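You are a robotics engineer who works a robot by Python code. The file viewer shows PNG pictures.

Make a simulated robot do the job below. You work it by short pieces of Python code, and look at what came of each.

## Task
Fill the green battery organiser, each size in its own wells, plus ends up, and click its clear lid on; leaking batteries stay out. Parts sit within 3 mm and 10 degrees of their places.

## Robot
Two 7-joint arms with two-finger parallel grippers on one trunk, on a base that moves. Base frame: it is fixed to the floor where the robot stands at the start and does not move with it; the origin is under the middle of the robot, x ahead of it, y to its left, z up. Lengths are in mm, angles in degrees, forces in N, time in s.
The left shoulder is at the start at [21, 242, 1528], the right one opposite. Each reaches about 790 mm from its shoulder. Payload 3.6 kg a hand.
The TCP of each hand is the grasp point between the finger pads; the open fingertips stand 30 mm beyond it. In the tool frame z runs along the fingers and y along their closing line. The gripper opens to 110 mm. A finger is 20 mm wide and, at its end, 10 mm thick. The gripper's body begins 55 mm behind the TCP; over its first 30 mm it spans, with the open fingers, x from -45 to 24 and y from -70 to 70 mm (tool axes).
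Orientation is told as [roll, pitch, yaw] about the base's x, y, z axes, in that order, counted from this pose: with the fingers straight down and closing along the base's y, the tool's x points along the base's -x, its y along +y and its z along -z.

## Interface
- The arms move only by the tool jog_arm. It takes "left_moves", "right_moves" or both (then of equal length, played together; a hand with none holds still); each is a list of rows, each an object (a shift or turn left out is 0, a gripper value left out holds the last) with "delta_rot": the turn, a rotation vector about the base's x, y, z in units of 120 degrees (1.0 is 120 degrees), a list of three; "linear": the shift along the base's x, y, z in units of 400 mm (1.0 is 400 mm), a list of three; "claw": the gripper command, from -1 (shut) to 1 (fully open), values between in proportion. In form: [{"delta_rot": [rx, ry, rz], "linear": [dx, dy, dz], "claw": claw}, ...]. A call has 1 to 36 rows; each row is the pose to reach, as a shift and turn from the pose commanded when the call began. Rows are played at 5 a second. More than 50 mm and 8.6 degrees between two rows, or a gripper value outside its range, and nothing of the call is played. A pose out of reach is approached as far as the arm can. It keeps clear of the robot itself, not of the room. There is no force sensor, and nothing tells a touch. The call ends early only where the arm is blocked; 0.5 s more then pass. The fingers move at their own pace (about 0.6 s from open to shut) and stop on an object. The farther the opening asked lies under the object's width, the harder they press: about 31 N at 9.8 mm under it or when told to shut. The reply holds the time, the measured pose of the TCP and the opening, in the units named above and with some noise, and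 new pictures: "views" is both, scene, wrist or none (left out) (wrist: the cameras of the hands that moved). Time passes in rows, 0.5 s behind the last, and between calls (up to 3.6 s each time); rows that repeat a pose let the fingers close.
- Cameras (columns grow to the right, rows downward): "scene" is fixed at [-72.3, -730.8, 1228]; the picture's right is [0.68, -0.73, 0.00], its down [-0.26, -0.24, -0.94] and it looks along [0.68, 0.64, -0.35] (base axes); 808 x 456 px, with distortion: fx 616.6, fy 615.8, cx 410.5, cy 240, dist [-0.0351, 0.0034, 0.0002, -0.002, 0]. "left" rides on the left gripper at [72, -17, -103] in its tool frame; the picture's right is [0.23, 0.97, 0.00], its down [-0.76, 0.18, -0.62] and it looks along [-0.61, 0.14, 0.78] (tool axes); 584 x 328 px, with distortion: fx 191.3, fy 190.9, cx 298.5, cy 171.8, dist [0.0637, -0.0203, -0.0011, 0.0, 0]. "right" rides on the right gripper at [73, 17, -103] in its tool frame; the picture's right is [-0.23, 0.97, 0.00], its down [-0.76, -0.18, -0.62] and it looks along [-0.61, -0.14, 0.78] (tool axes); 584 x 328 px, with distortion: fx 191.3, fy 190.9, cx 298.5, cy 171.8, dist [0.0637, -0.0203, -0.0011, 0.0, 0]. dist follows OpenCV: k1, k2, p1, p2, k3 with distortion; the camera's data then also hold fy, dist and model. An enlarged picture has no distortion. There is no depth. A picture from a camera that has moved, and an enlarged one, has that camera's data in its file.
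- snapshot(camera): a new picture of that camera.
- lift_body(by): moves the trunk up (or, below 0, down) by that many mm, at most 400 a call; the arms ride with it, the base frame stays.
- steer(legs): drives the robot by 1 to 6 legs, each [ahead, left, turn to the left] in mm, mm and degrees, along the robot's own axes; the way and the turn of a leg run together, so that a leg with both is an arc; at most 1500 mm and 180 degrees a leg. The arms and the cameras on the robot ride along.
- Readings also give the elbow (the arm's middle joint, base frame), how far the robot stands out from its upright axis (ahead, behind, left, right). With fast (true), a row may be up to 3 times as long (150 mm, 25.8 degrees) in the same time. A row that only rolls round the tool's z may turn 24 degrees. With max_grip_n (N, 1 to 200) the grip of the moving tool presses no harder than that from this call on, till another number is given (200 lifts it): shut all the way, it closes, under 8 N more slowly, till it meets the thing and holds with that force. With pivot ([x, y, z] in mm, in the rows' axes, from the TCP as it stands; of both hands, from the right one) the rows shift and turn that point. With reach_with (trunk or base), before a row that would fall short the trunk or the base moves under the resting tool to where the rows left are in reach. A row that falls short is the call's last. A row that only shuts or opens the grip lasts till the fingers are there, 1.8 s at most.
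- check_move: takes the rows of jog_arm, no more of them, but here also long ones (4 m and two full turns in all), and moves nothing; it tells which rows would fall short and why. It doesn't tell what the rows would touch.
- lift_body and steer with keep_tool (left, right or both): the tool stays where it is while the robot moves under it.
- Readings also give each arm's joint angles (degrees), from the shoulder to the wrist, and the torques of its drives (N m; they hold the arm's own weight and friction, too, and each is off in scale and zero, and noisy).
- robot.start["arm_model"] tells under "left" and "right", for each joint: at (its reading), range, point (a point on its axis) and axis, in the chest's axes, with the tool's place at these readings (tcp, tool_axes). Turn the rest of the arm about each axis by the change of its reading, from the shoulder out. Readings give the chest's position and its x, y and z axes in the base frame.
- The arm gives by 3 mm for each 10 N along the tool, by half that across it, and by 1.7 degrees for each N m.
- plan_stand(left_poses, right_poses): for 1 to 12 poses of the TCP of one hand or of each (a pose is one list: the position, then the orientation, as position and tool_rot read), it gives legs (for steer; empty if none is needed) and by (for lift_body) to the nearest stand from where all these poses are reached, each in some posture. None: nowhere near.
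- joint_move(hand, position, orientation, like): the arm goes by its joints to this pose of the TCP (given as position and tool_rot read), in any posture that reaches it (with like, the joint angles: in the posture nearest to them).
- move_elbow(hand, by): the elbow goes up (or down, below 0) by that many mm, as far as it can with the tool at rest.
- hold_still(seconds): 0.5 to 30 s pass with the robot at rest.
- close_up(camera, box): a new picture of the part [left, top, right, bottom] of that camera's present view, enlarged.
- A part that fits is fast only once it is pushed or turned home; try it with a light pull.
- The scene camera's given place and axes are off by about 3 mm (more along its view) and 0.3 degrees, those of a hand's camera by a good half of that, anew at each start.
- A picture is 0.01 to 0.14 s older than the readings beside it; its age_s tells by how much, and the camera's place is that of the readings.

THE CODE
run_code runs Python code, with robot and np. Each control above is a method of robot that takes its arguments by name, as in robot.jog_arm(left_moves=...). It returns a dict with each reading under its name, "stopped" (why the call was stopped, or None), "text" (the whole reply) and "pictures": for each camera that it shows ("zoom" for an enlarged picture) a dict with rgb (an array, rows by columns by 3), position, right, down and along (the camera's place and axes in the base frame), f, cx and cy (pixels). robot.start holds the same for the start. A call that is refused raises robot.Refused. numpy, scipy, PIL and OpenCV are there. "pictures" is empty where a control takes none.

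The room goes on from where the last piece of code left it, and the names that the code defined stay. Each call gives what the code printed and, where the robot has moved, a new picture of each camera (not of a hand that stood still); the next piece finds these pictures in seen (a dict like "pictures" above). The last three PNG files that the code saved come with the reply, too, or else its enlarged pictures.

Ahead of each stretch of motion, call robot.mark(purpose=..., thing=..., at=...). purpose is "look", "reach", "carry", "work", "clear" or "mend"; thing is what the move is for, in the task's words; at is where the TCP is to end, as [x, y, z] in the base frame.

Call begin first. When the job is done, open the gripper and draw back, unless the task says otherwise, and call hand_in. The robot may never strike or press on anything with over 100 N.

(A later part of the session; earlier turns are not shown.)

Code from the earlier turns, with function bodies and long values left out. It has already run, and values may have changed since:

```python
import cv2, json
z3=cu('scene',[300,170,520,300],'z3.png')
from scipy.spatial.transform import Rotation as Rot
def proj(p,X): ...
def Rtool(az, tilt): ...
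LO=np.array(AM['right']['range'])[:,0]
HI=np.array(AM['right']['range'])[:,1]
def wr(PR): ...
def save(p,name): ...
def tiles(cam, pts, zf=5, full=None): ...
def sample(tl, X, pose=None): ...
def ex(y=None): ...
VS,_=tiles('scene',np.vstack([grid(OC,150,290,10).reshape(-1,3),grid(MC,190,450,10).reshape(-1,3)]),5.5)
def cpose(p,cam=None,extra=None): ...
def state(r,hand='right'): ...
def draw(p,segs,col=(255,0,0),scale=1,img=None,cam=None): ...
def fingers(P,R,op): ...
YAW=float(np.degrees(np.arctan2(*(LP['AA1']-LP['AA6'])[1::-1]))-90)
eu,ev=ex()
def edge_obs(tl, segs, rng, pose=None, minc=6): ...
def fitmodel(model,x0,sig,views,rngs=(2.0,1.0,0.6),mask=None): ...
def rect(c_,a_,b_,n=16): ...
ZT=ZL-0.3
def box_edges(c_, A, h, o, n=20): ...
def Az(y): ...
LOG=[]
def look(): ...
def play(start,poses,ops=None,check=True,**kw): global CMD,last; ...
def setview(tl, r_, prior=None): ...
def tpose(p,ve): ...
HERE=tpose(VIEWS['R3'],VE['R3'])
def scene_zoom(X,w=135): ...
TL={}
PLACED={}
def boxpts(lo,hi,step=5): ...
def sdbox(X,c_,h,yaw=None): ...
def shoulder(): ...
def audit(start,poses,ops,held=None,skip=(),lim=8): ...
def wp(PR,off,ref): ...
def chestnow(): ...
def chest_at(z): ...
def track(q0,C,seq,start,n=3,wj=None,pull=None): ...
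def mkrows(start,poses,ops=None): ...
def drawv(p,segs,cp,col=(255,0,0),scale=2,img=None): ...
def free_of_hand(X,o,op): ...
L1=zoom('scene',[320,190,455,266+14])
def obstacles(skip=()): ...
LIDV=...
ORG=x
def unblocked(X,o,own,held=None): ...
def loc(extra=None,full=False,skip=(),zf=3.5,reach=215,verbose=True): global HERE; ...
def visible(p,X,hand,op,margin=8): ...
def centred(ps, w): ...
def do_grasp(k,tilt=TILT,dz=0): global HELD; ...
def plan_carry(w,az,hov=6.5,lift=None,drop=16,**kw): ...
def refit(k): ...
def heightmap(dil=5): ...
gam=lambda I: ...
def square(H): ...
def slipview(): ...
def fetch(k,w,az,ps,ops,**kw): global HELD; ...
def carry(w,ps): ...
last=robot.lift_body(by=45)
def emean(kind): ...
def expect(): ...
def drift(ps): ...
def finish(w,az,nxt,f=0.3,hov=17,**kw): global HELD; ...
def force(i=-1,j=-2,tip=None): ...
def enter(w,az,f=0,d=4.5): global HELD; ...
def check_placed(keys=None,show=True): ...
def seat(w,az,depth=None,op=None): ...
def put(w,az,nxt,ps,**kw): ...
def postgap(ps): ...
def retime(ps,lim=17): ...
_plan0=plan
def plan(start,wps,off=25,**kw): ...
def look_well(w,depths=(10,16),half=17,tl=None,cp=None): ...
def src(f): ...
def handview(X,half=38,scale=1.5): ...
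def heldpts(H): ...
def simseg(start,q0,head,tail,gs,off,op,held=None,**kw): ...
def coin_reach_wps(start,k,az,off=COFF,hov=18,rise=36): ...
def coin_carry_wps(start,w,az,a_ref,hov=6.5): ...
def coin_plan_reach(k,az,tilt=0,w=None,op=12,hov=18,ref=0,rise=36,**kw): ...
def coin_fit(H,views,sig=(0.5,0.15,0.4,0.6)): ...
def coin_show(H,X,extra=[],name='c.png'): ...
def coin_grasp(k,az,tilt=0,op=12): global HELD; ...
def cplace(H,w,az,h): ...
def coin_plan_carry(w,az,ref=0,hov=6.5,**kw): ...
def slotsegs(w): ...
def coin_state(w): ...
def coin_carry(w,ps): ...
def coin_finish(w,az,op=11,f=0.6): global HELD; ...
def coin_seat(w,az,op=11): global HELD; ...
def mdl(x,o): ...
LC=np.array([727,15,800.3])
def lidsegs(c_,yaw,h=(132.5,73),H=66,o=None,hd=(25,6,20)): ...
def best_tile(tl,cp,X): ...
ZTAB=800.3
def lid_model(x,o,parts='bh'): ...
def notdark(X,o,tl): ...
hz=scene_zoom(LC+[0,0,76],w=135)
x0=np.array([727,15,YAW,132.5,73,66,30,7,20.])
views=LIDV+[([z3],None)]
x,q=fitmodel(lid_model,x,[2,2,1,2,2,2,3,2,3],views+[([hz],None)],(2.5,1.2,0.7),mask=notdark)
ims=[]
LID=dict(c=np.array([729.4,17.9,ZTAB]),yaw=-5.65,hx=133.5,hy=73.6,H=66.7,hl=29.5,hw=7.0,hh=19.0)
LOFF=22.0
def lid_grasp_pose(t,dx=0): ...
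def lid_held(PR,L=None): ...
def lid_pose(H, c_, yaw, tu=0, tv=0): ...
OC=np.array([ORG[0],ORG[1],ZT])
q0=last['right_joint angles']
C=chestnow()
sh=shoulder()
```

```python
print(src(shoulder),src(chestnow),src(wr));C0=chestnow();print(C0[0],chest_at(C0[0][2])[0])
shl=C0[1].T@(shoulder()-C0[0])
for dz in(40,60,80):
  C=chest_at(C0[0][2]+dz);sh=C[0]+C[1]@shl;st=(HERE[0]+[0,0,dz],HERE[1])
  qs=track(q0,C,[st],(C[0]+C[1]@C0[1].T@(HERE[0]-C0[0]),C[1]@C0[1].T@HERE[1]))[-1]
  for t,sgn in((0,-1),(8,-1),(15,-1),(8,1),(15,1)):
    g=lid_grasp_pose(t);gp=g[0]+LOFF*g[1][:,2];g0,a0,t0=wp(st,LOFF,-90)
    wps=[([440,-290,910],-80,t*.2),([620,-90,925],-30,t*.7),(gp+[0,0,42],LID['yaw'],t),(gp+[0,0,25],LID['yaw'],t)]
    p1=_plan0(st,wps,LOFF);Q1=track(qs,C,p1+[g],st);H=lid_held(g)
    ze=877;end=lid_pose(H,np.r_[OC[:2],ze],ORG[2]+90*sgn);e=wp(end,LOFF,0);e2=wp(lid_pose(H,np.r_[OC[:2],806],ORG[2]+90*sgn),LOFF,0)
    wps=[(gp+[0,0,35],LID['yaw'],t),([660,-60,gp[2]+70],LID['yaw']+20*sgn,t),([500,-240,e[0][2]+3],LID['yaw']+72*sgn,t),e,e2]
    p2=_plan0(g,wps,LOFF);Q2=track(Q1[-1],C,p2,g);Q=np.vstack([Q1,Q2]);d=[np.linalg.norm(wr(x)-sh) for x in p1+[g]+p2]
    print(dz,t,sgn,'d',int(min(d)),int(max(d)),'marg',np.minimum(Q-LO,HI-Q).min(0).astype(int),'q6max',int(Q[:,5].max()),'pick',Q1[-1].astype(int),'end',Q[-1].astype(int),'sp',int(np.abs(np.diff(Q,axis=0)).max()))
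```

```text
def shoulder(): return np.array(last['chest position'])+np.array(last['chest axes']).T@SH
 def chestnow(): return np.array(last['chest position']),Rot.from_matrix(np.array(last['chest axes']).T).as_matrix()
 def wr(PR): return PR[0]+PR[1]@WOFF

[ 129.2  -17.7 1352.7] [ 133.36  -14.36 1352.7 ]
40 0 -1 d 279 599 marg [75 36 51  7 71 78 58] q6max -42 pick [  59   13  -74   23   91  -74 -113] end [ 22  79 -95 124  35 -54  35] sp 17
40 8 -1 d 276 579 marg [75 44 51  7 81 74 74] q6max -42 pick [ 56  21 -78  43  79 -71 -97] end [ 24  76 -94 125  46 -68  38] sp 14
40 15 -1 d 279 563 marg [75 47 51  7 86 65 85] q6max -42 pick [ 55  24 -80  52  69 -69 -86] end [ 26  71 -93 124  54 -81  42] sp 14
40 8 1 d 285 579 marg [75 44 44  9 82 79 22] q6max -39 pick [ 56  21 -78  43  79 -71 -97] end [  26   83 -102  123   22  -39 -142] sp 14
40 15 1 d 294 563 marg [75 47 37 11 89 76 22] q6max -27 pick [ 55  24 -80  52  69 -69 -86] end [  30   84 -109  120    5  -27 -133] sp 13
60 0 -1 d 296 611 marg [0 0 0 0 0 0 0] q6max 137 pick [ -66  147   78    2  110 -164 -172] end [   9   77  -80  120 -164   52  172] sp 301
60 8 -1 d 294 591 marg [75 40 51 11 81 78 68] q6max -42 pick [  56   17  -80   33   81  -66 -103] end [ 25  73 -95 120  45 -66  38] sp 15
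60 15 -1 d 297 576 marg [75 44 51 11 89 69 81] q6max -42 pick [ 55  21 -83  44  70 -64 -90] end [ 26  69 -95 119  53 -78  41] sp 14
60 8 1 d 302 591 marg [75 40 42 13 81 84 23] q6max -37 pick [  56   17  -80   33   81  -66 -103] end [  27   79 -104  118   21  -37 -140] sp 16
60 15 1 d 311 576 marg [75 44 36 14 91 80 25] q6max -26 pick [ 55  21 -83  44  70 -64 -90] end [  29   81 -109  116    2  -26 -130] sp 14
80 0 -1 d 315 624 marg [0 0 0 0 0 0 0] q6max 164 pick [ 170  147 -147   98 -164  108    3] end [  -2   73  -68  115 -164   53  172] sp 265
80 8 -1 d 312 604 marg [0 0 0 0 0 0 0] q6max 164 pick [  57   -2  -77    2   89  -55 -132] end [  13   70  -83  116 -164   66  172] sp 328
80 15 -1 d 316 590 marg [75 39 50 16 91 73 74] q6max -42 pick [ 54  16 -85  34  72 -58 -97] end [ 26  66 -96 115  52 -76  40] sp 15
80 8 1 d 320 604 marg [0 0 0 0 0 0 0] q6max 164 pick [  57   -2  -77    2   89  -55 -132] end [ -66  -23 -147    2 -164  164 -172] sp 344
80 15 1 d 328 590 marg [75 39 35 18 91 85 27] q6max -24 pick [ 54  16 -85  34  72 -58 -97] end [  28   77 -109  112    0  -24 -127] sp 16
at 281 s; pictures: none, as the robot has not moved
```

```python
robot.mark(purpose='clear',thing='coin cell',at=(HERE[0]+[0,0,42]).tolist())
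h0=HERE
last=robot.lift_body(by=42);print(last['stopped'],last['chest position'])
LOG.append(dict(cmd=None,read=state(last),q=last['right_joint angles'],tq=last['right_joint torques'],t=last['clock'],op=last['right_opening']))
loc(skip=tuple(PLACED));CMD=(HERE[0]-emean('pick'),HERE[1]);LOG[-1]['cmd']=CMD;print(HERE[0]-h0[0],last['right_joint angles'],last['left_position'])
LT=8
g=lid_grasp_pose(LT);gp=g[0]+LOFF*g[1][:,2];g0,a0,t0=wp(HERE,LOFF,-90)
wps=[(g0+[22,8,22],a0+6,0),([455,-275,915],-72,LT*.25),([615,-100,928],-32,LT*.7),(gp+[-14,-12,44],LID['yaw']-4,LT),(gp+[0,0,24],LID['yaw'],LT)]
ps=plan(HERE,wps,LOFF);ops=[last['right_opening']]*3+[30]*(len(ps)-3)
audit(HERE,ps,ops,lim=25);Q=track(last['right_joint angles'],chestnow(),ps+[g],HERE);print(np.minimum(Q-LO,HI-Q).min(0).astype(int),Q[-1].astype(int),np.abs(np.diff(Q,axis=0)).max(),np.linalg.norm(wr(g)-shoulder()))
print(robot.check_move(right_moves=mkrows(HERE,ps+[g]))['text'])
print(np.array([p for p,_ in ps]).round(0))
```

```text
None [123.9, -21.5, 1396.3]
R106 4 tiles 70 edge pts 0.94 good; ['AA6', 'K2'] [0.05 0.04] ve [ 1.04  0.12  0.69  0.01  0.07 -0.04] sd [0.18 0.21 0.23]
[-0.73 -0.3  42.1 ] [-11.0, 84.1, -75.7, 120.8, 13.3, -41.9, 43.0] [429.0, 128.8, 1016.1]
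rows 16 d 328 575 close: {('finger', 'AA5'): (23.3, 1), ('finger', 'lid'): (3.5, 16)}
[56 40 71 18 86 70 69] [  52   17  -64   37   70  -74 -102] 13.400185830161345 587.2555989491335
every row is in reach
[[ 354. -350.  902.]
 [ 370. -342.  915.]
 [ 399. -320.  924.]
 [ 430. -294.  931.]
 [ 461. -266.  937.]
 [ 489. -236.  940.]
 [ 517. -206.  942.]
 [ 544. -175.  944.]
 [ 572. -144.  947.]
 [ 600. -114.  949.]
 [ 628.  -83.  949.]
 [ 656.  -53.  948.]
 [ 685.  -23.  946.]
 [ 711.    4.  941.]
 [ 723.   15.  930.]
 [ 727.   18.  925.]]
at 282 s; pictures: scene, right, left, 1799_zoom.png, 1800_zoom.png, 1801_zoom.png
```

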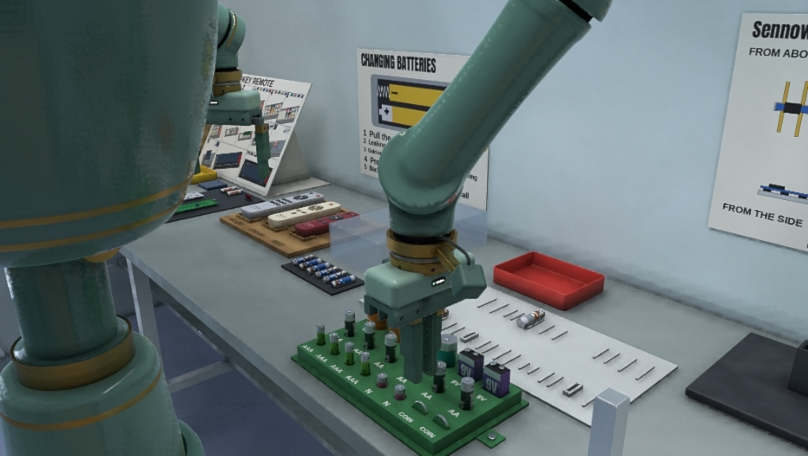

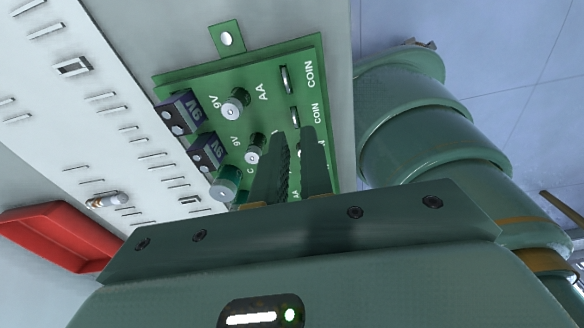

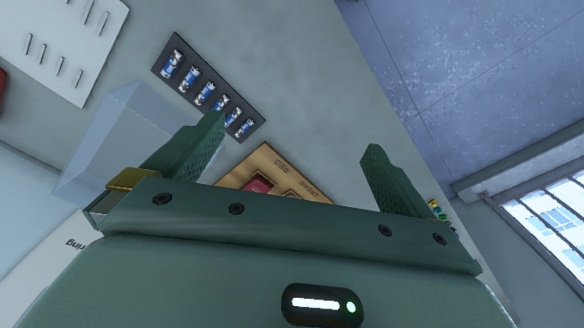

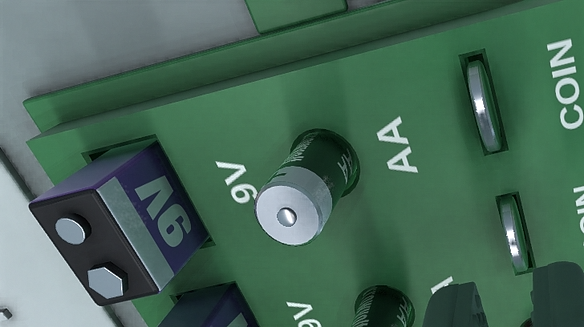

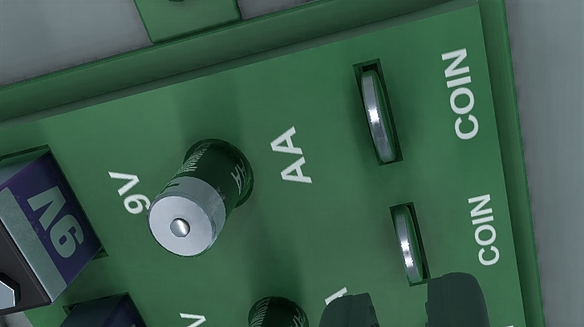

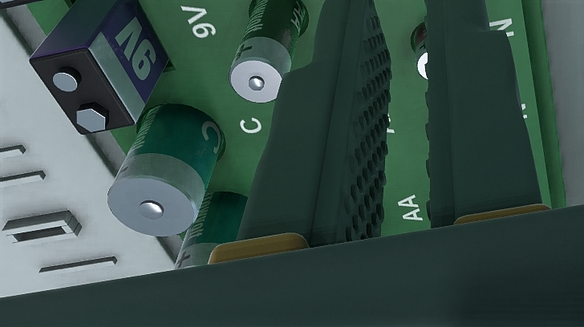

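```python
ORGV=[(TL['last'],TL['pose'])]
robot.mark(purpose='reach',thing='clear lid',at=g[0].tolist())
play(HERE,drift(ps),ops);aim=ps[-1]
def loc0(pts,zf=3.0):
    global HERE
    tl,_=tiles('right',pts,zf);setview(tl,last);TL['last']=tl;HERE=tpose(tl[0],np.zeros(6));TL['pose']=cpose(tl[0],extra=np.zeros(6));return HERE
def lidm(L,o,parts='bh'):
    R=Az(L['yaw']) if 'A' not in L else L['A'];s=[];up=R[:,2]
    if 'b' in parts: s+=box_edges(L['c']+up*L['H']/2,R,np.array([L['hx'],L['hy'],L['H']/2]),o,n=50)
    if 'h' in parts: s+=[q[2:-2] for q in box_edges(L['c']+up*(L['H']+L['hh']/2),R,np.array([L['hl'],L['hw'],L['hh']/2]),o,n=16)]
    return s
o=look()['position'];loc0(np.vstack(lidm(LID,o)))
print('hand-aim',HERE[0]-aim[0],len(TL['last']))
tl,out=check_placed()
cp=TL['pose'];h=handview(LID['c']+[0,0,80],55);a=scene_zoom(LID['c']+[0,0,86],w=135)
save(np.vstack([drawv(h,lidm(LID,cp['position']),cp,scale=1.384)[:,:808],draw(a,lidm(LID,cpose(a)['position'])+fingers(*HERE,30))]),'c.png')
a=scene_zoom(OC+[0,0,12],w=270);save(cv2.resize(a['rgb'],None,fx=1.5,fy=1.5,interpolation=cv2.INTER_CUBIC),'d.png')
```

```text
t 285.8 rows 16 miss [ 0.4  -1.89  0.32] [-0.28 -0.02 -0.17] op 30.0 q [ 52  21 -63  47  72 -81 -97] chest z 1396.3 
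hand-aim [ 0.37 -1.56  0.32] 4
D1 [ 0.26 -0.24  0.22] (64, 0.81)
D2 [-0.27  0.29  0.8 ] (69, 0.88)
C1 [-0.33  0.34  0.91] (75, 0.8)
C2 [-0.19  0.25  0.92] (78, 0.86)
V1 [ 0.07 -0.01  0.17] (49, 0.9)
V2 [-0.2   0.32  0.33] (49, 0.98)
AA1 [ 0.13 -0.09  1.24] (78, 0.78)
AA2 [ 0.28 -0.26  1.06] (76, 0.79)
AA3 [ 0.08 -0.05  0.99] (76, 0.76)
AA4 [ 0.25 -0.25  0.19] (69, 0.74)
AA5 [-0.   -0.01  0.05] (77, 0.83)
AA6 [ 0.21 -0.27  0.1 ] (78, 0.78)
T1 [ 0.1  -0.08 -0.25] (65, 0.78)
T2 [-0.45  0.35 -0.63] (70, 0.84)
T3 [-0.15  0.13 -0.35] (71, 0.8)
T4 [ 0.   -0.01  0.05] (71, 0.72)
N1 [ 0.02 -0.05 -0.34] (46, 0.76)
K2 [-0.04  0.06  0.04] (62, 0.81)
N2 [-0.09  0.07 -0.14] (52, 0.87)
K1 [ 0.55 -0.61 -0.35] (64, 0.86)
at 286 s; pictures: scene, right, c.png, d.png
```

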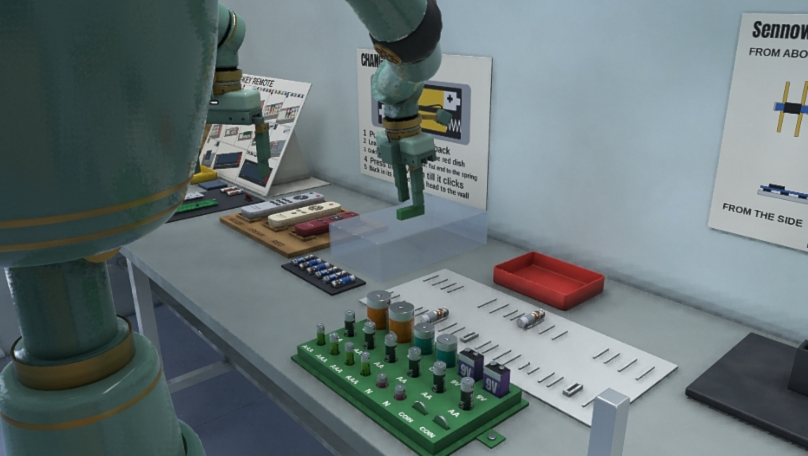

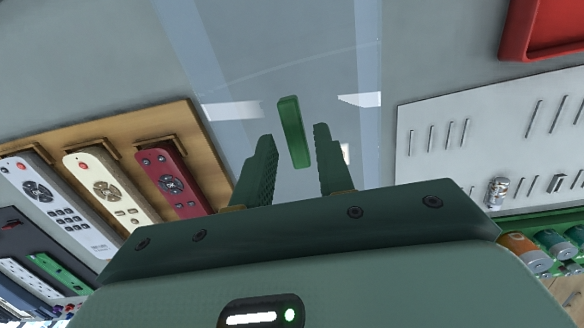

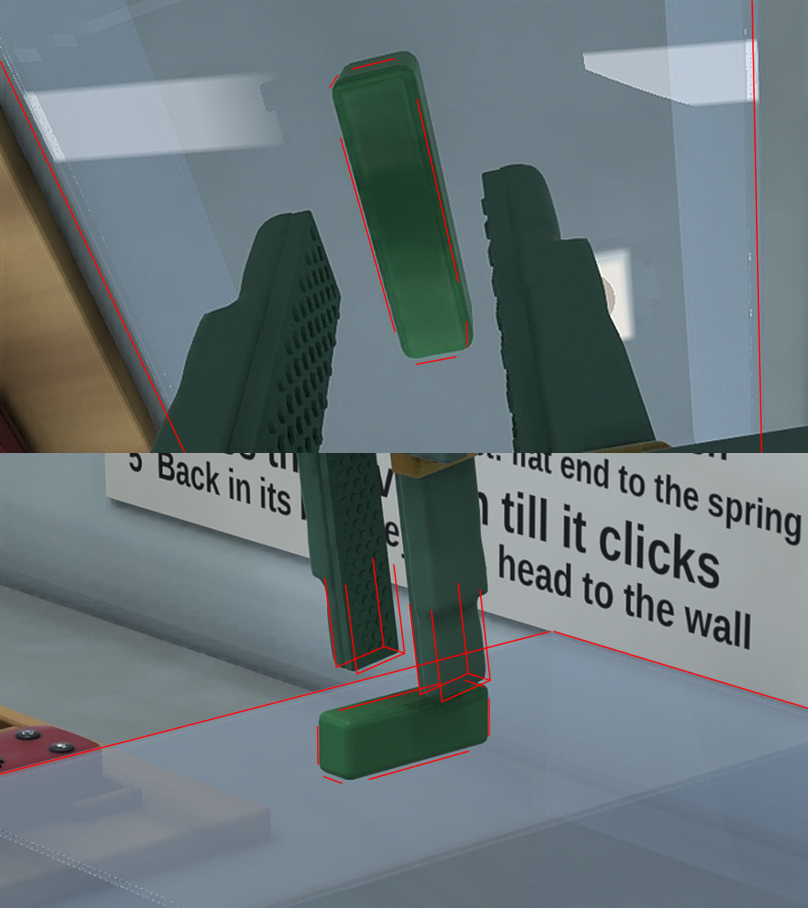

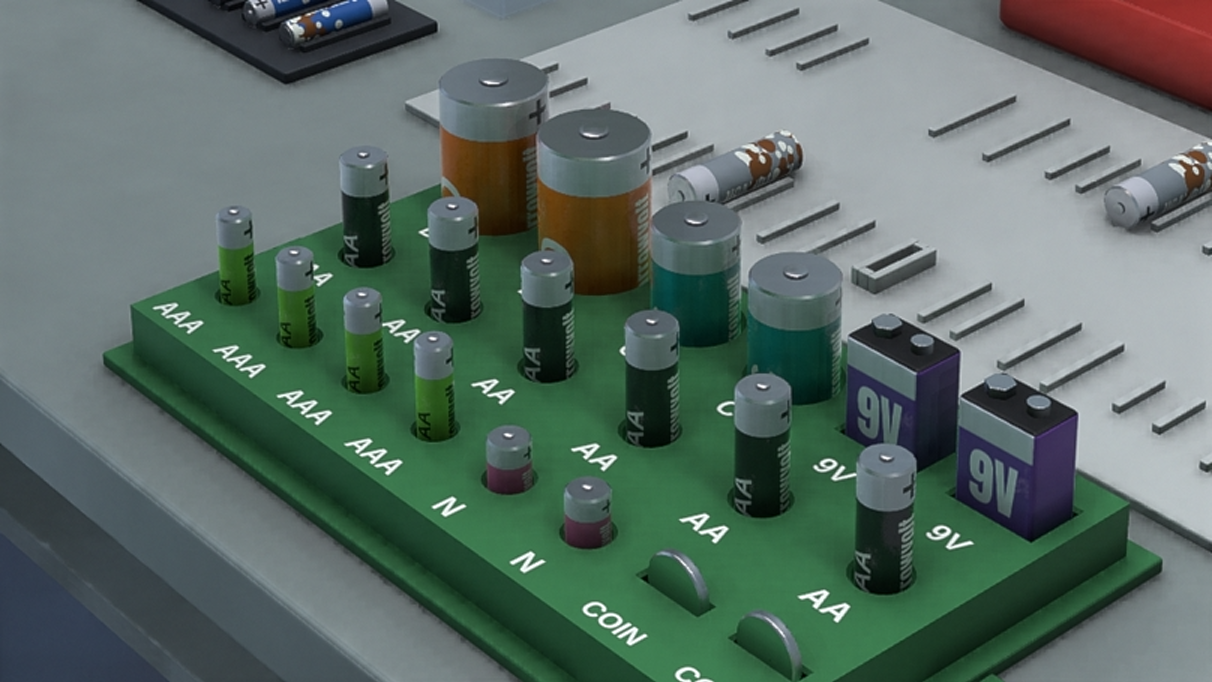

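```python
o=look()['position']
loc(reach=400,skip=tuple(PLACED),extra=np.vstack(lidm(LID,o)),zf=3.5);cp=TL['pose'];HOV=(TL['last'],cp,HERE)
keys=['hx','hy','H','hl','hw','hh']
def mkL(x): return dict(LID,c=np.r_[x[:2],ZTAB],yaw=x[2],**dict(zip(keys,x[3:])))
def msk(X,o,tl):
    if tl is HOV[0]: return free_of_hand(X,o,30)
    return notdark(X,o,tl)
a=scene_zoom(LID['c']+[0,0,86],w=135)
x0=np.r_[LID['c'][:2],LID['yaw'],[LID[k] for k in keys]]
views=LIDV+[([z3],None),([a],None),HOV[:2]]
x,q=fitmodel(lambda x,o:lidm(mkL(x),o),x0,[2,2,1,2,2,2,2,1,2],views,(3,1.5,0.8,0.5),mask=msk);print(x,q);L2=mkL(x)
ims=[]
for s in(1,-1):
    X=L2['c']+Az(L2['yaw'])@[50,s*60,50];h=handview(X,32);h2=dict(h);I=h['rgb'].astype(float);h2['rgb']=np.clip((I-I.mean((0,1)))*3+128,0,255).astype(np.uint8)
    ims.append(np.hstack([h2['rgb'],drawv(h2,lidm(L2,cp['position'])+rect(L2['c'],ex(L2['yaw'])[0]*L2['hx'],ex(L2['yaw'])[1]*L2['hy']),cp,scale=1)]))
h=handview(L2['c']+[0,0,80],40);ims.append(np.hstack([h['rgb'],drawv(h,lidm(L2,cp['position']),cp,scale=1)]))
save(np.vstack(ims),'c.png')
```

```text
R107 8 tiles 110 edge pts 0.96 good; [] [] ve [-0.71  0.88  0.05 -0.06  0.02 -0.03] sd [0.22 0.31 0.36]
[729.28  17.77  -5.62 133.78  73.89  66.56  28.62   7.56  19.98] (463, 0.89)
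at 286 s; pictures: c.png
```

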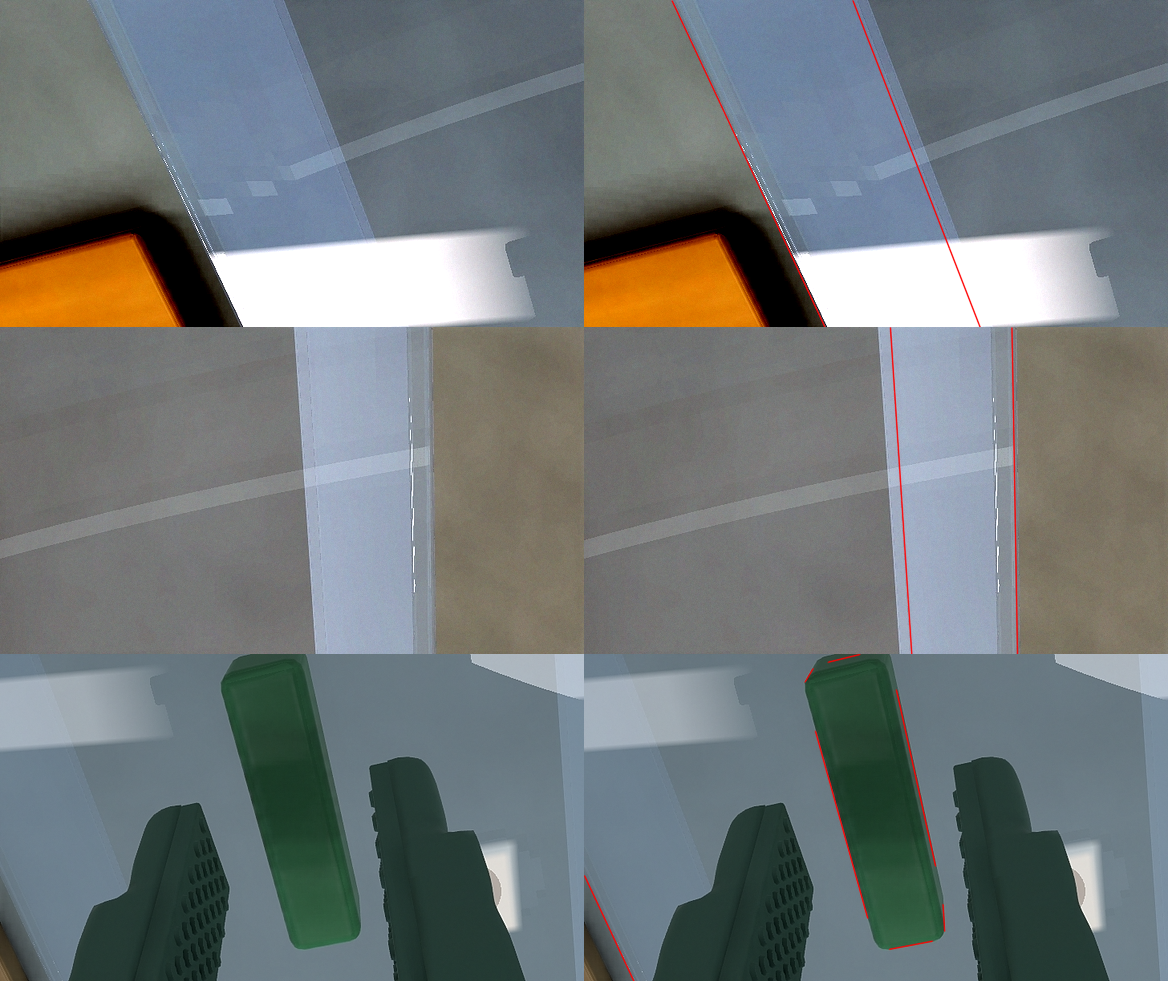

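```python
def profile(tl,cp,c_,A,ax_along,along,ax_across,across,z):
    X=np.array([[c_+A[:,ax_along]*s+A[:,ax_across]*t+A[:,2]*z for t in across] for s in along])
    im,ok=sample(tl,X,cp);im=im[ok.all(1)]
    if len(im)==0: return None
    m=im.mean(0);m=cv2.GaussianBlur(m[None],(0,0),sigmaX=1.5,sigmaY=0.01)[0];gr=np.linalg.norm(np.gradient(m,axis=0),axis=1)
    pk=[i for i in range(1,len(gr)-1) if gr[i]>gr[i-1] and gr[i]>=gr[i+1] and gr[i]>0.15*gr.max()]
    return len(im),[(round(float(across[i]),2),round(float(gr[i]),2)) for i in pk]
A=Az(L2['yaw']);hs={s:handview(L2['c']+A@[45,s*62,50],40) for s in(1,-1)}
for s in(1,-1):
    for al in(np.linspace(0,30,16),np.linspace(30,60,16)):
        print(s,'bottom',profile([hs[s]],cp,L2['c'],A,0,al,1,s*np.arange(64,82,0.06),0))
    print(s,'top',profile([hs[s]],cp,L2['c'],A,0,np.linspace(40,70,16),1,s*np.arange(66,80,0.06),L2['H']))
print(cp['position'],A.T@(cp['position']-L2['c']))
# flange of the organiser
def flange(x,o): return box_edges(np.r_[ORG[:2],(ZTAB+x[2])/2],Az(ORG[2]),np.array([x[0],x[1],(x[2]-ZTAB)/2]),o,n=40)+rect(np.r_[ORG[:2],x[2]],ex(ORG[2])[0]*ORG[3],ex(ORG[2])[1]*ORG[4],40)
b=scene_zoom(OC-eu*50-ev*120-[0,0,10],w=135);o=cpose(b)['position']
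b2=dict(b);b2['rgb']=np.clip(255*(b['rgb']/150.)**0.8,0,255).astype(np.uint8)
save(np.vstack([b2['rgb'],draw(b2,flange([76,137,805],o)+rect(OC,eu*ORG[3],ev*ORG[4]))]),'c.png')
```

```text
1 bottom (16, [(70.84, 1.62), (71.32, 0.24), (73.18, 0.73), (73.6, 0.42)])
1 bottom (16, [(70.84, 2.18), (71.26, 0.5), (72.76, 0.48), (73.12, 1.06), (73.54, 0.49)])
1 top (16, [(70.44, 0.77), (70.8, 1.03), (72.48, 1.74), (72.84, 2.61), (73.38, 3.05), (73.74, 5.01), (78.48, 0.89)])
-1 bottom (14, [(-71.38, 5.84)])
-1 bottom (16, [(-71.5, 5.98), (-73.84, 1.01)])
-1 top (12, [(-70.98, 1.99), (-71.28, 3.45), (-71.58, 4.35), (-73.26, 1.07), (-73.92, 2.32), (-74.46, 1.44)])
[ 780.51   -6.52 1035.56] [ 53.36 -19.16 235.26]
at 286 s; pictures: c.png
```

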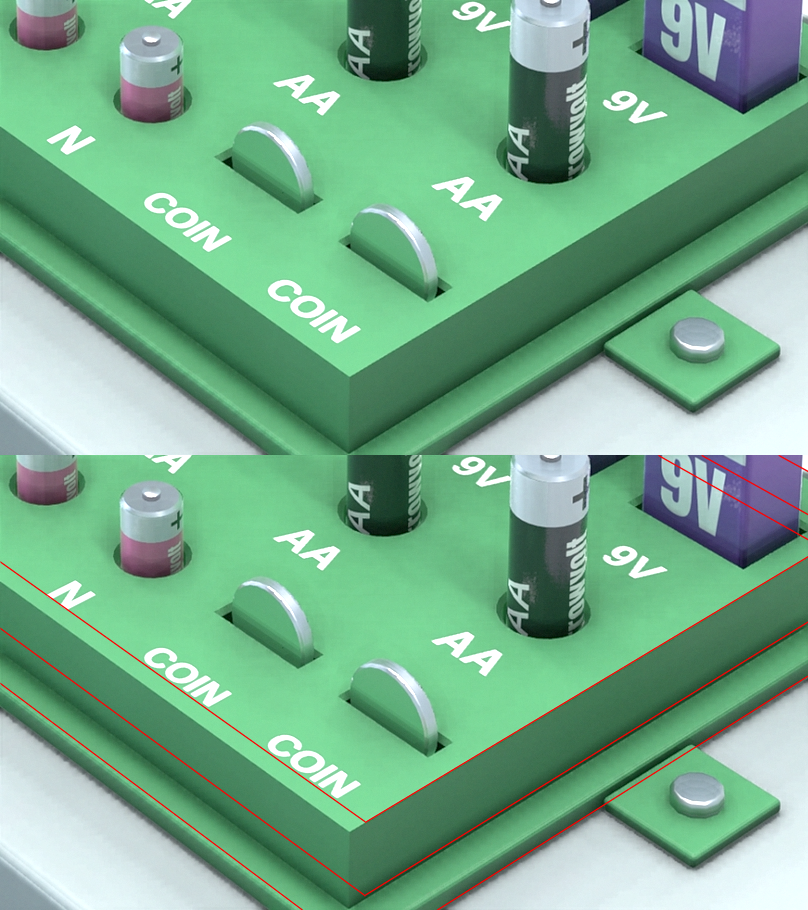

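```python
AO=Az(YAW);o=cpose(VS[0])['position']
ring=np.vstack(rect(OC,eu*74,ev*134,40)+rect(OC-[0,0,16],eu*78,ev*138,40));ST,_=tiles('scene',ring,5.5);sp_=cpose(ST[0]);print(len(ST),len(VS))
for nm,tl,cp_ in(('scene now',ST,sp_),('scene start',VS,cpose(VS[0])),('hand',ORGV[0][0],ORGV[0][1])):
    print(nm,AO.T@(cp_['position']-OC))
    for side,ax_c,s,ranges in(('near',0,-1,[(-120,-70),(-60,-10),(10,60),(70,120)]),('far',0,1,[(-128,-122),(-120,-70),(-60,0),(10,60),(70,125)]),('right',1,-1,[(-60,-10),(10,60)]),('left',1,1,[(-62,-40),(-30,0),(10,60)])):
        e0=70 if ax_c==0 else 130
        for r_ in ranges:
            p=profile(tl,cp_,OC,AO,1-ax_c,np.linspace(*r_,24),ax_c,s*np.arange(e0-5,e0+6,0.06),0)
            if p and p[0]>8: print('  ',side,r_,p[0],sorted(p[1],key=lambda z:-z[1])[:3])
```

```text
5 9
scene now [-425.8  -499.18  408.8 ]
   near (-120, -70) 24 [(-73.1, 12.25), (-68.54, 12.12), (-66.92, 2.59)]
   near (-60, -10) 24 [(-73.1, 10.64), (-69.26, 3.22)]
   near (10, 60) 24 [(-69.08, 9.51), (-67.46, 9.15), (-73.1, 8.59)]
   near (70, 120) 24 [(-67.46, 8.39), (-69.08, 7.63), (-73.1, 6.39)]
   far (-128, -122) 24 [(69.38, 8.44), (68.6, 7.24), (66.98, 6.14)]
   far (-120, -70) 24 [(72.14, 13.24), (71.48, 4.14), (72.8, 2.7)]
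   far (-60, 0) 24 [(72.14, 12.51), (71.42, 4.14)]
   far (10, 60) 24 [(66.92, 1.02), (72.98, 0.94), (74.06, 0.93)]
   far (70, 125) 24 [(66.14, 1.53), (73.58, 1.11), (71.72, 1.07)]
   right (-60, -10) 24 [(-129.98, 13.84)]
   right (10, 60) 24 [(-129.98, 10.19)]
   left (-62, -40) 24 [(130.1, 7.69)]
   left (-30, 0) 24 [(130.34, 5.19), (125.24, 1.28), (128.0, 0.81)]
   left (10, 60) 24 [(130.04, 3.56), (127.82, 0.98), (127.22, 0.91)]
scene start [-425.8  -499.18  408.8 ]
   near (-120, -70) 24 [(-68.54, 10.71), (-73.1, 8.34), (-67.52, 2.29)]
   near (-60, -10) 24 [(-73.1, 7.44), (-69.32, 2.62)]
   near (10, 60) 24 [(-69.08, 7.67), (-67.46, 7.46), (-73.1, 5.11)]
   near (70, 120) 24 [(-67.46, 6.87), (-69.14, 6.63), (-73.16, 3.85)]
   far (-128, -122) 24 [(67.04, 8.89), (68.6, 8.45), (69.38, 8.43)]
   far (-120, -70) 24 [(69.38, 9.17), (66.98, 8.76), (68.54, 7.76)]
   far (-60, 0) 24 [(69.32, 9.55), (66.98, 8.48), (68.48, 7.25)]
   far (10, 60) 24 [(69.26, 8.5), (66.98, 7.26), (68.54, 5.7)]
   far (70, 125) 24 [(69.26, 6.84), (68.48, 5.95), (66.98, 2.91)]
   right (-60, -10) 24 [(-129.98, 11.12)]
   right (10, 60) 24 [(-129.98, 13.12)]
   left (-62, -40) 24 [(130.16, 6.76)]
   left (-30, 0) 24 [(130.52, 4.62)]
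   left (10, 60) 24 [(130.1, 6.9)]
hand [ -65.   -152.31  175.52]
   near (-120, -70) 24 [(-73.22, 11.98), (-68.84, 11.51), (-73.64, 2.06)]
   near (-60, -10) 24 [(-73.16, 11.41), (-68.3, 6.07), (-69.5, 3.52)]
   near (10, 60) 24 [(-73.16, 3.93), (-69.8, 2.58), (-73.76, 0.6)]
   near (70, 120) 17 [(-74.18, 0.16), (-65.18, 0.08), (-70.82, 0.08)]
   far (-128, -122) 24 [(67.1, 9.3), (75.8, 7.92), (74.06, 6.31)]
   far (-120, -70) 24 [(67.1, 5.5), (68.0, 4.13), (73.94, 3.71)]
   far (-60, 0) 24 [(67.22, 5.72), (74.48, 2.87), (66.26, 1.75)]
   far (10, 60) 24 [(75.8, 2.0), (67.1, 1.08), (72.98, 0.99)]
   right (-60, -10) 19 [(-130.04, 5.86), (-131.6, 4.2), (-132.02, 3.02)]
   right (10, 60) 24 [(-130.1, 6.34), (-131.66, 2.94), (-132.02, 2.73)]
at 286 s; pictures: 1849_zoom.png, 1850_zoom.png, 1851_zoom.png
```

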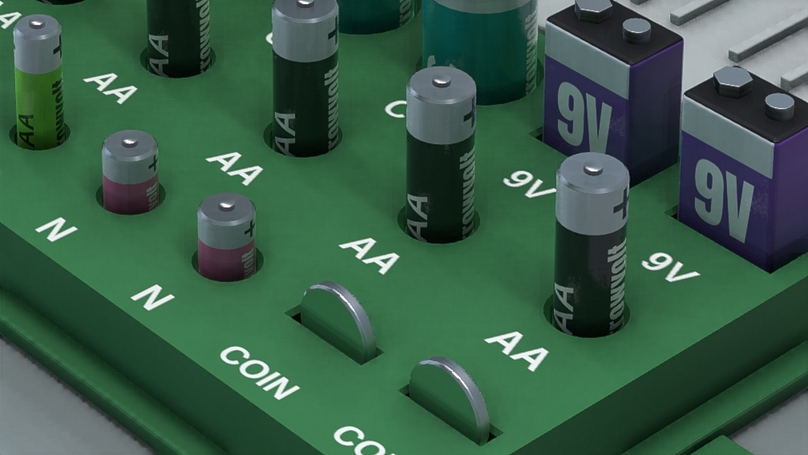

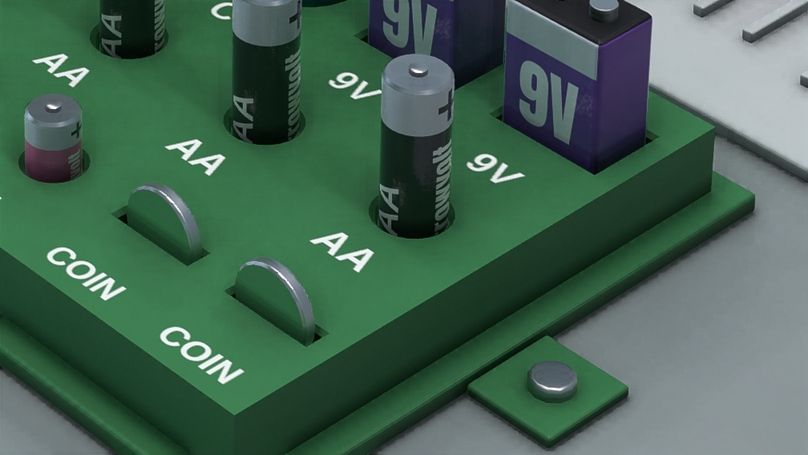

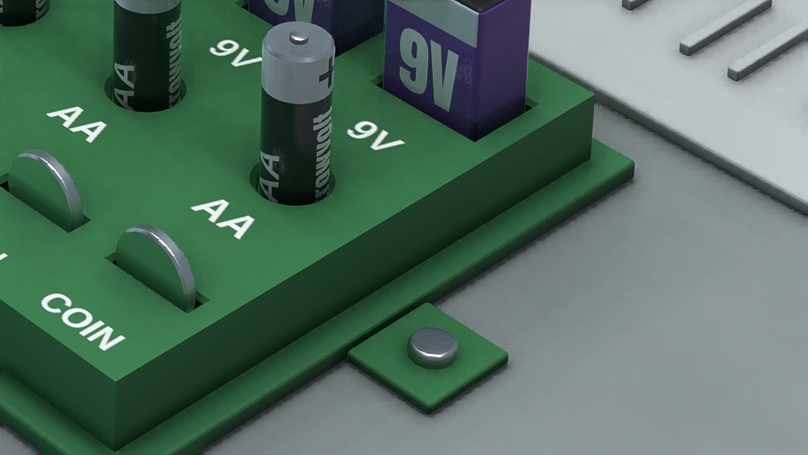

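```python
ORG=np.array(ORG,float);ORG[:2]+=(-3.04*eu+0.04*ev)[:2];ORG[3]=70.07;ORG[4]=130.05;OC=np.array([ORG[0],ORG[1],ZT]);print(ORG)
for nm,tl,cp_ in(('scene',ST,sp_),('hand',ORGV[0][0],ORGV[0][1])):
    A1=np.stack([eu,[0,0,1.],-ev],1);A2=np.stack([ev,[0,0,1.],-eu],1)
    print(nm,'right face',profile(tl,cp_,OC,A1,0,np.linspace(-60,-25,24),1,np.arange(-30,2,0.06),130.05))
    print(nm,'near face',profile(tl,cp_,OC,A2,0,np.linspace(-110,0,24),1,np.arange(-30,2,0.06),70.07))
for z in(-16,):
    print('hand flange right',profile(ORGV[0][0],ORGV[0][1],OC,AO,0,np.linspace(-60,-25,24),1,-np.arange(125,145,0.06),z))
    print('hand flange near',profile(ORGV[0][0],ORGV[0][1],OC,AO,1,np.linspace(-120,-60,24),0,-np.arange(65,85,0.06),z))
    print('scene flange left',profile(ST,sp_,OC,AO,0,np.linspace(-76,-72,24),1,np.arange(125,145,0.06),z))
save(np.vstack([draw(b2,rect(OC-[0,0,16],eu*ORG[3],ev*ORG[4])+rect(OC,eu*ORG[3],ev*ORG[4]))]),'c.png')
```

```text
[ 397.93 -277.5    -5.69   70.07  130.05]
scene right face (14, [(-29.64, 5.46), (-28.44, 4.57), (-25.14, 4.58), (-24.42, 5.04), (-16.08, 6.42), (0.06, 12.34)])
scene near face (21, [(-29.82, 2.7), (-28.86, 3.21), (-25.5, 3.44), (-24.66, 3.56), (-23.52, 1.49), (-0.0, 9.86)])
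hand right face (23, [(-29.22, 0.13), (-24.72, 0.13), (-22.32, 0.16), (-21.78, 0.12), (-20.04, 0.13), (-19.8, 0.11), (-19.44, 0.11), (-17.76, 0.3), (-17.16, 0.43), (-16.74, 0.42), (-14.28, 0.61), (-13.38, 0.48), (-13.08, 0.45), (-12.66, 0.38), (-12.24, 0.32), (-11.58, 0.28), (-11.16, 0.26), (-10.74, 0.28), (-10.38, 0.24), (-9.96, 0.26), (-9.6, 0.29), (-9.12, 0.29), (-8.58, 0.29), (-8.16, 0.22), (-7.92, 0.23), (-7.08, 0.2), (-6.66, 0.19), (-6.18, 0.2), (-5.58, 0.21), (-5.22, 0.15), (-4.92, 0.18), (-4.44, 0.12), (-4.02, 0.17), (-3.72, 0.11), (-2.88, 0.12), (-2.22, 0.18), (-1.98, 0.17), (-1.56, 0.23), (-0.24, 0.7), (1.68, 0.22)])
hand near face (24, [(-9.72, 0.15), (-7.92, 0.14), (-7.68, 0.14), (-6.84, 0.14), (-6.3, 0.17), (-5.94, 0.14), (-5.64, 0.17), (-3.06, 0.44), (-2.76, 0.53), (-2.58, 0.54), (-2.34, 0.53), (-1.62, 0.36), (-1.02, 0.42), (-0.54, 0.52), (0.12, 0.65), (0.42, 0.81), (0.72, 0.82), (1.02, 0.93), (1.8, 0.34)])
hand flange right None
hand flange near (24, [(-66.14, 11.21), (-70.94, 11.46), (-71.42, 2.03), (-76.28, 2.59), (-77.06, 6.14)])
scene flange left (24, [(135.98, 5.71)])
at 286 s; pictures: c.png
```

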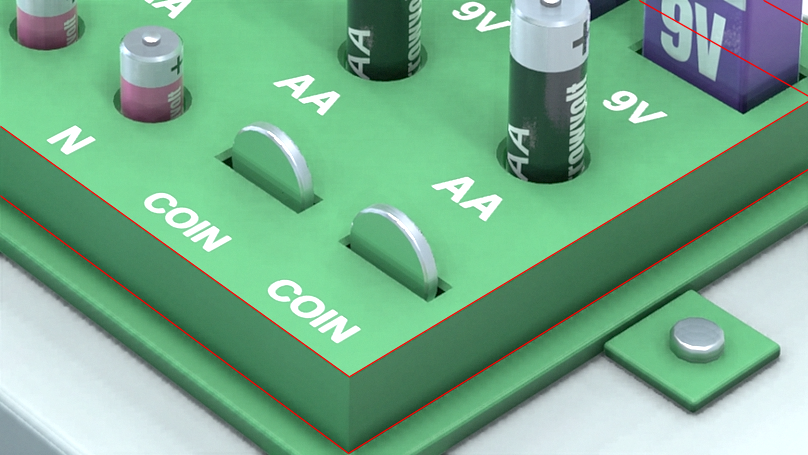

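```python
LID=dict(L2);LID['c']=LID['c']-0.2*ev;ZF=ZT-16.05
g=lid_grasp_pose(LT);h_=HERE[0][2]-g[0][2];de=expect()
ps=[(g[0]+[0,0,h_*f]-de,g[1]) for f in(0.72,0.38,0.12,0,0,0)]
robot.mark(purpose='reach',thing='clear lid',at=g[0].tolist())
play(HERE,ps,[30]*5+[0])
o=look()['position'];loc(reach=400,skip=tuple(PLACED),extra=np.vstack(lidm(LID,o)),zf=3.5);cp=TL['pose'];GRV=(TL['last'],cp,HERE)
print('hand-aim',HERE[0]-g[0],Rot.from_matrix(HERE[1]@g[1].T).as_rotvec(degrees=True))
h=handview(LID['c']+[0,0,80],55);a=scene_zoom(LID['c']+[0,0,86],w=135);a2=scene_zoom(LID['c']+[0,0,30],w=200)
save(np.vstack([drawv(h,lidm(LID,cp['position']),cp,scale=1.384)[:,:808],draw(a,lidm(LID,cpose(a)['position'])+fingers(*HERE,15.5))]),'c.png')
```

```text
t 287.4 rows 6 miss [-0.47  1.61  0.02] [ 0.32 -0.02 -0.28] op 15.5 q [  52   18  -63   39   70  -75 -102] chest z 1396.3 
R108 8 tiles 108 edge pts 0.93 good; [] [] ve [ 0.61  0.37  0.75  0.   -0.01 -0.02] sd [0.21 0.29 0.35]
hand-aim [-1.05  0.32 -0.69] [ 0.32 -0.08 -0.25]
at 287 s; pictures: scene, right, c.png
```

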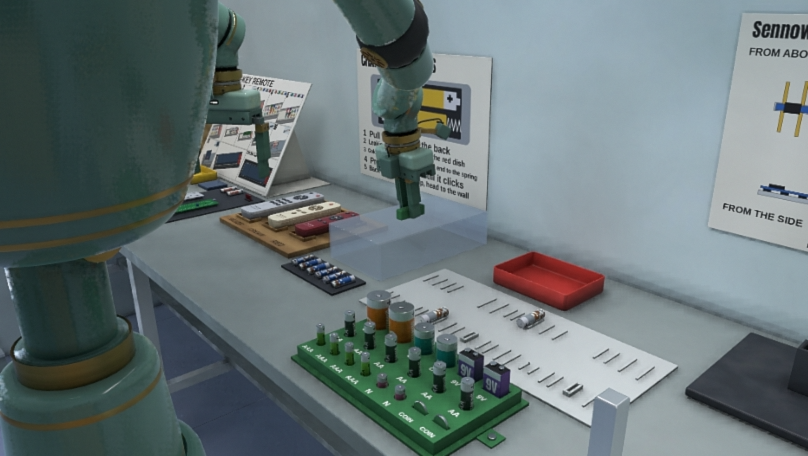

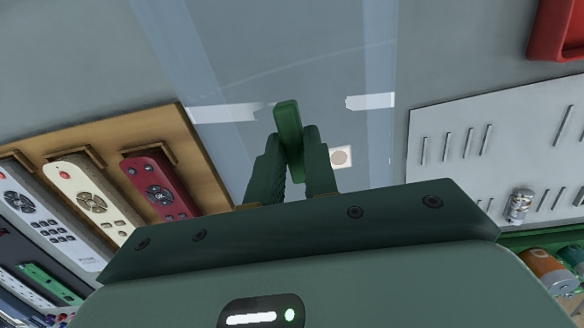

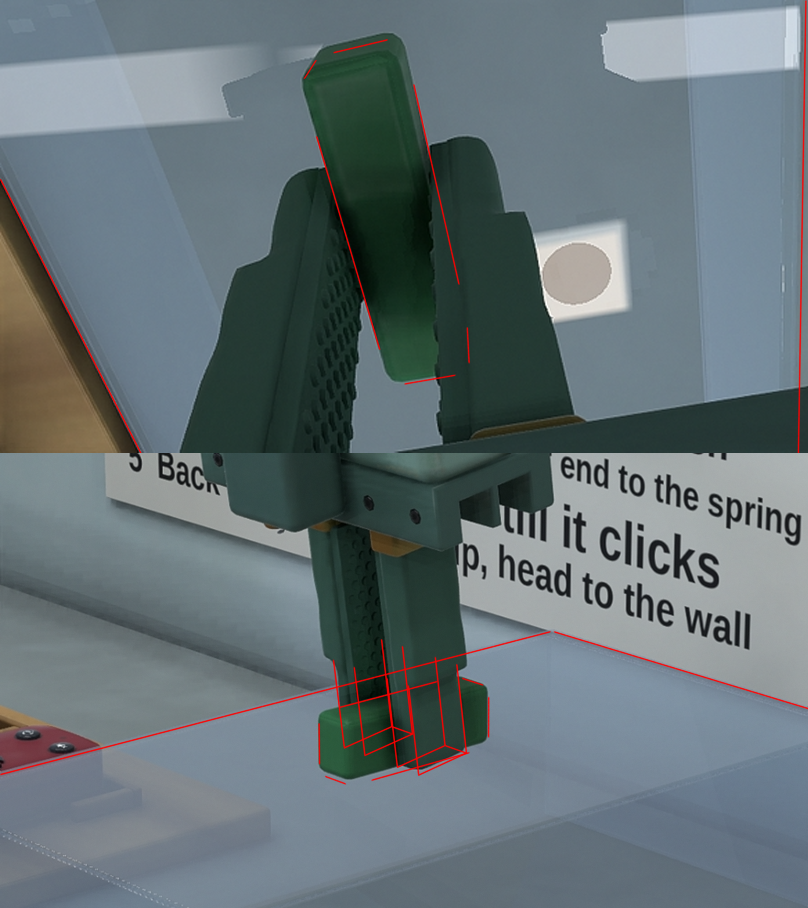

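```python
LID.update(hx=134.0,hy=74.0,hl=30,hw=8,hh=20)
H=lid_held(HERE);print('in hand',H['c'],H['A'])
def lid_square(H):
    A=H['A'];up=A[:,2]*[1,0,1];up/=np.linalg.norm(up);y=np.array([0,np.sign(A[1,1]),0]);A2=np.stack([np.cross(y,up),y,up],1)
    hc=H['c']+A[:,2]*77;c_=hc*[1,0,1]-up*77
    return lid_mk(c_,A2)
_LP=boxpts([-134,-74,0],[134,74,66.6],4);_LP=_LP[(np.abs(_LP[:,0])>133.9)|(np.abs(_LP[:,1])>73.9)|(_LP[:,2]>66.5)]
_LP=np.vstack([_LP,_LP[_LP[:,2]<66]*[131/134,71/74,1]])
def lid_mk(c_,A): return dict(ty='lid',k='lid',c=c_,A=A,pts=c_+_LP@A.T)
HL=lid_square(H);print(HL['c'],HL['A'])
LY=ORG[2]-90;g0,a0,t0=wp(HERE,LOFF,0)
end=lid_pose(HL,np.r_[OC[:2],874],LY);e=wp(end,LOFF,-90);print(g0,a0,t0,e)
wps=[(g0+[-3,0,30],a0,t0),([655,-55,e[0][2]+6],a0-18,t0),([520,-190,e[0][2]+12],a0-62,t0),(e[0]+[14,10,7],e[1]+3,e[2]),e]
ps=plan(HERE,wps,LOFF)
_obs1=obstacles
def obstacles(skip=()):
    O=_obs1(skip);O.pop('lid',None)
    if 'org' in O: O['org']=lambda X:sdbox(X,OC-[0,0,10],[70.07,130.05,10])
    return O
audit(HERE,ps,16,HL,lim=40)
Q=track(last['right_joint angles'],chestnow(),ps,HERE);print(np.minimum(Q-LO,HI-Q).min(0).astype(int),Q[-1].astype(int),np.abs(np.diff(Q,axis=0)).max())
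down=[lid_pose(HL,np.r_[OC[:2],z],LY) for z in(850,825,ZF)];audit(ps[-1],down,16,HL,lim=12)
print(robot.check_move(right_moves=mkrows(HERE,ps+down))['text'])
for P,R in ps:
    X=P+HL['pts']@R.T;print(P.round(0),'zmin',X[:,2].min().round(1),'xmax',X[:,0].max().round(0),'ymax',X[:,1].max().round(0),'xmin',X[:,0].min().round(0))
```

```text
in hand [-10.1    0.76  99.03] [[ 0.99 -0.01  0.14]
 [-0.   -1.   -0.01]
 [ 0.14  0.01 -0.99]]
[-10.1    0.    99.03] [[ 0.99  0.    0.14]
 [ 0.   -1.   -0.  ]
 [ 0.14  0.   -0.99]]
[728.51  17.97 877.99] -5.866386310505561 8.048394998802083 (array([ 398.01, -276.72,  951.68]), np.float64(-95.69215889105439), np.float64(8.04826603810973))
rows 15 d 273 585 close: {('held', 'table'): (-0.2, 1), ('held', 'dish'): (25.5, 4), ('held', 'D1'): (11.7, 15), ('held', 'D2'): (11.9, 15), ('held', 'C1'): (24.1, 15), ('held', 'AA1'): (26.6, 15), ('held', 'C2'): (24.1, 15), ('held', 'AA2'): (31.3, 12), ('held', 'V1'): (28.1, 15), ('held', 'AA3'): (29.9, 12), ('held', 'V2'): (25.7, 15), ('held', 'AA4'): (29.8, 12), ('held', 'AA5'): (29.1, 13), ('held', 'T1'): (29.0, 15), ('held', 'AA6'): (25.4, 14), ('held', 'T2'): (33.3, 14), ('held', 'T3'): (32.7, 14), ('held', 'T4'): (32.2, 14)}
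[71 42 78  6 83 62 72] [  5  83 -68 137  54 -78  37] 15.605608398836026
rows 3 d 273 335 close: {('held', 'D1'): (5.9, 3), ('held', 'D2'): (5.7, 1), ('held', 'C1'): (9.8, 3), ('held', 'C2'): (9.7, 1), ('held', 'V2'): (8.0, 1), ('held', 'T1'): (11.9, 3), ('held', 'K2'): (7.9, 3), ('held', 'org'): (0.9, 3), ('held', 'table'): (0.9, 3)}
every row is in reach
[724.  18. 910.] zmin 809.9 xmax 869.0 ymax 106.0 xmin 587.0
[718.  13. 929.] zmin 828.6 xmax 864.0 ymax 103.0 xmin 580.0
[696.  -9. 948.] zmin 848.3 xmax 847.0 ymax 92.0 xmin 553.0
[671. -35. 966.] zmin 865.9 xmax 825.0 ymax 78.0 xmin 523.0
[644. -62. 978.] zmin 878.0 xmax 800.0 ymax 63.0 xmin 495.0
[619. -86. 981.] zmin 881.0 xmax 775.0 ymax 49.0 xmin 470.0
[ 595. -110.  982.] zmin 882.1 xmax 747.0 ymax 32.0 xmin 449.0
[ 571. -134.  983.] zmin 883.2 xmax 716.0 ymax 13.0 xmin 432.0
[ 547. -158.  984.] zmin 884.4 xmax 683.0 ymax -8.0 xmin 416.0
[ 522. -182.  985.] zmin 885.1 xmax 645.0 ymax -33.0 xmin 402.0
[ 491. -207.  984.] zmin 884.5 xmax 600.0 ymax -61.0 xmin 385.0
[ 459. -230.  983.] zmin 883.0 xmax 551.0 ymax -91.0 xmin 367.0
[ 426. -254.  981.] zmin 881.0 xmax 501.0 ymax -123.0 xmin 351.0
[ 405. -269.  976.] zmin 876.6 xmax 488.0 ymax -134.0 xmin 320.0
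[ 398. -274.  973.] zmin 874.0 xmax 485.0 ymax -137.0 xmin 311.0
at 287 s; pictures: scene
```

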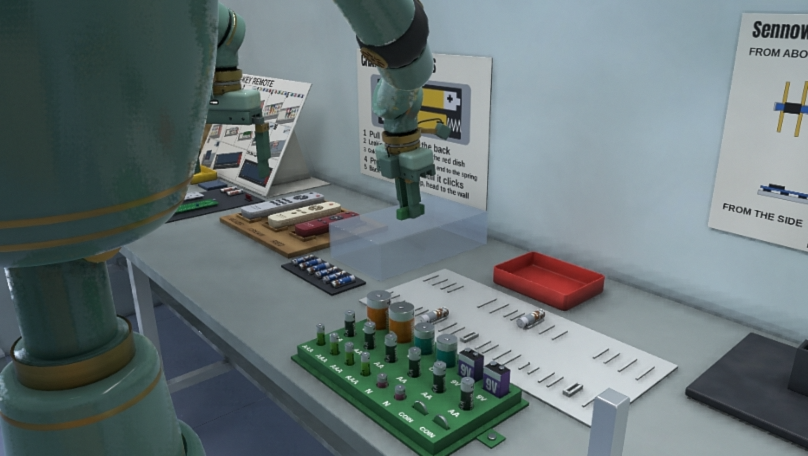

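```python
robot.mark(purpose='carry',thing='clear lid',at=lid_pose(HL,np.r_[OC[:2],ZF],LY)[0].tolist())
play(HERE,drift(ps));aim=ps[-1]
def lid_world(H,PR=None):
    P,R=PR or HERE;return dict(LID,c=P+R@H['c'],A=R@H['A'])
def lid_all(L,o):
    A=L['A'];return lidm(L,o)+rect(L['c'],A[:,0]*L['hx'],A[:,1]*L['hy'],40)+rect(L['c'],A[:,0]*(L['hx']-2.9),A[:,1]*(L['hy']-2.9),40)
def lid_state(L):
    d=L['c']-OC;A=L['A'];s=np.sign(A[:,0]@ev)
    print('lid bottom centre - block top centre (u,v,z)',np.round([d@eu,d@ev,d[2]],2),'yaw',round(float(np.degrees(-s*A[:,0]@eu)),2),'left end up',round(float(s*A[2,0]*131),2),'far side up',round(float(np.sign(A[:,1]@eu)*A[2,1]*71),2))
Lw=lid_world(HL,aim);o=look()['position']
loc(reach=300,skip=tuple(PLACED),extra=np.vstack(lid_all(Lw,o)),zf=3.5);cp=TL['pose']
print('hand-aim',HERE[0]-aim[0],Rot.from_matrix(HERE[1]@aim[1].T).as_rotvec(degrees=True));Lw=lid_world(HL);lid_state(Lw)
h=handview(Lw['c']+[0,0,80],60);a=scene_zoom(OC+[0,0,55],w=330)
save(np.vstack([drawv(h,lid_all(Lw,cp['position']),cp,scale=1.384)[:,:808],draw(a,lid_all(Lw,cpose(a)['position']))]),'c.png')
```

```text
t 290.7 rows 15 miss [2.09 0.85 0.45] [0.09 0.04 0.34] op 15.5 q [  8  84 -70 138  55 -78  37] chest z 1394.2 
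R109 11 tiles 39 edge pts 0.82 good; ['AA4', 'T3', 'T4', 'N1', 'N2'] [0.08 0.16 0.11 0.07 0.12] ve [-1.12  0.77  0.05 -0.06  0.01 -0.08] sd [0.26 0.27 0.27]
hand-aim [2.36 1.45 1.27] [ 0.12 -0.03  0.44]
lid bottom centre - block top centre (u,v,z) [ 2.27  1.89 54.88] yaw 0.45 left end up 0.27 far side up 0.03
at 291 s; pictures: scene, right, c.png
```

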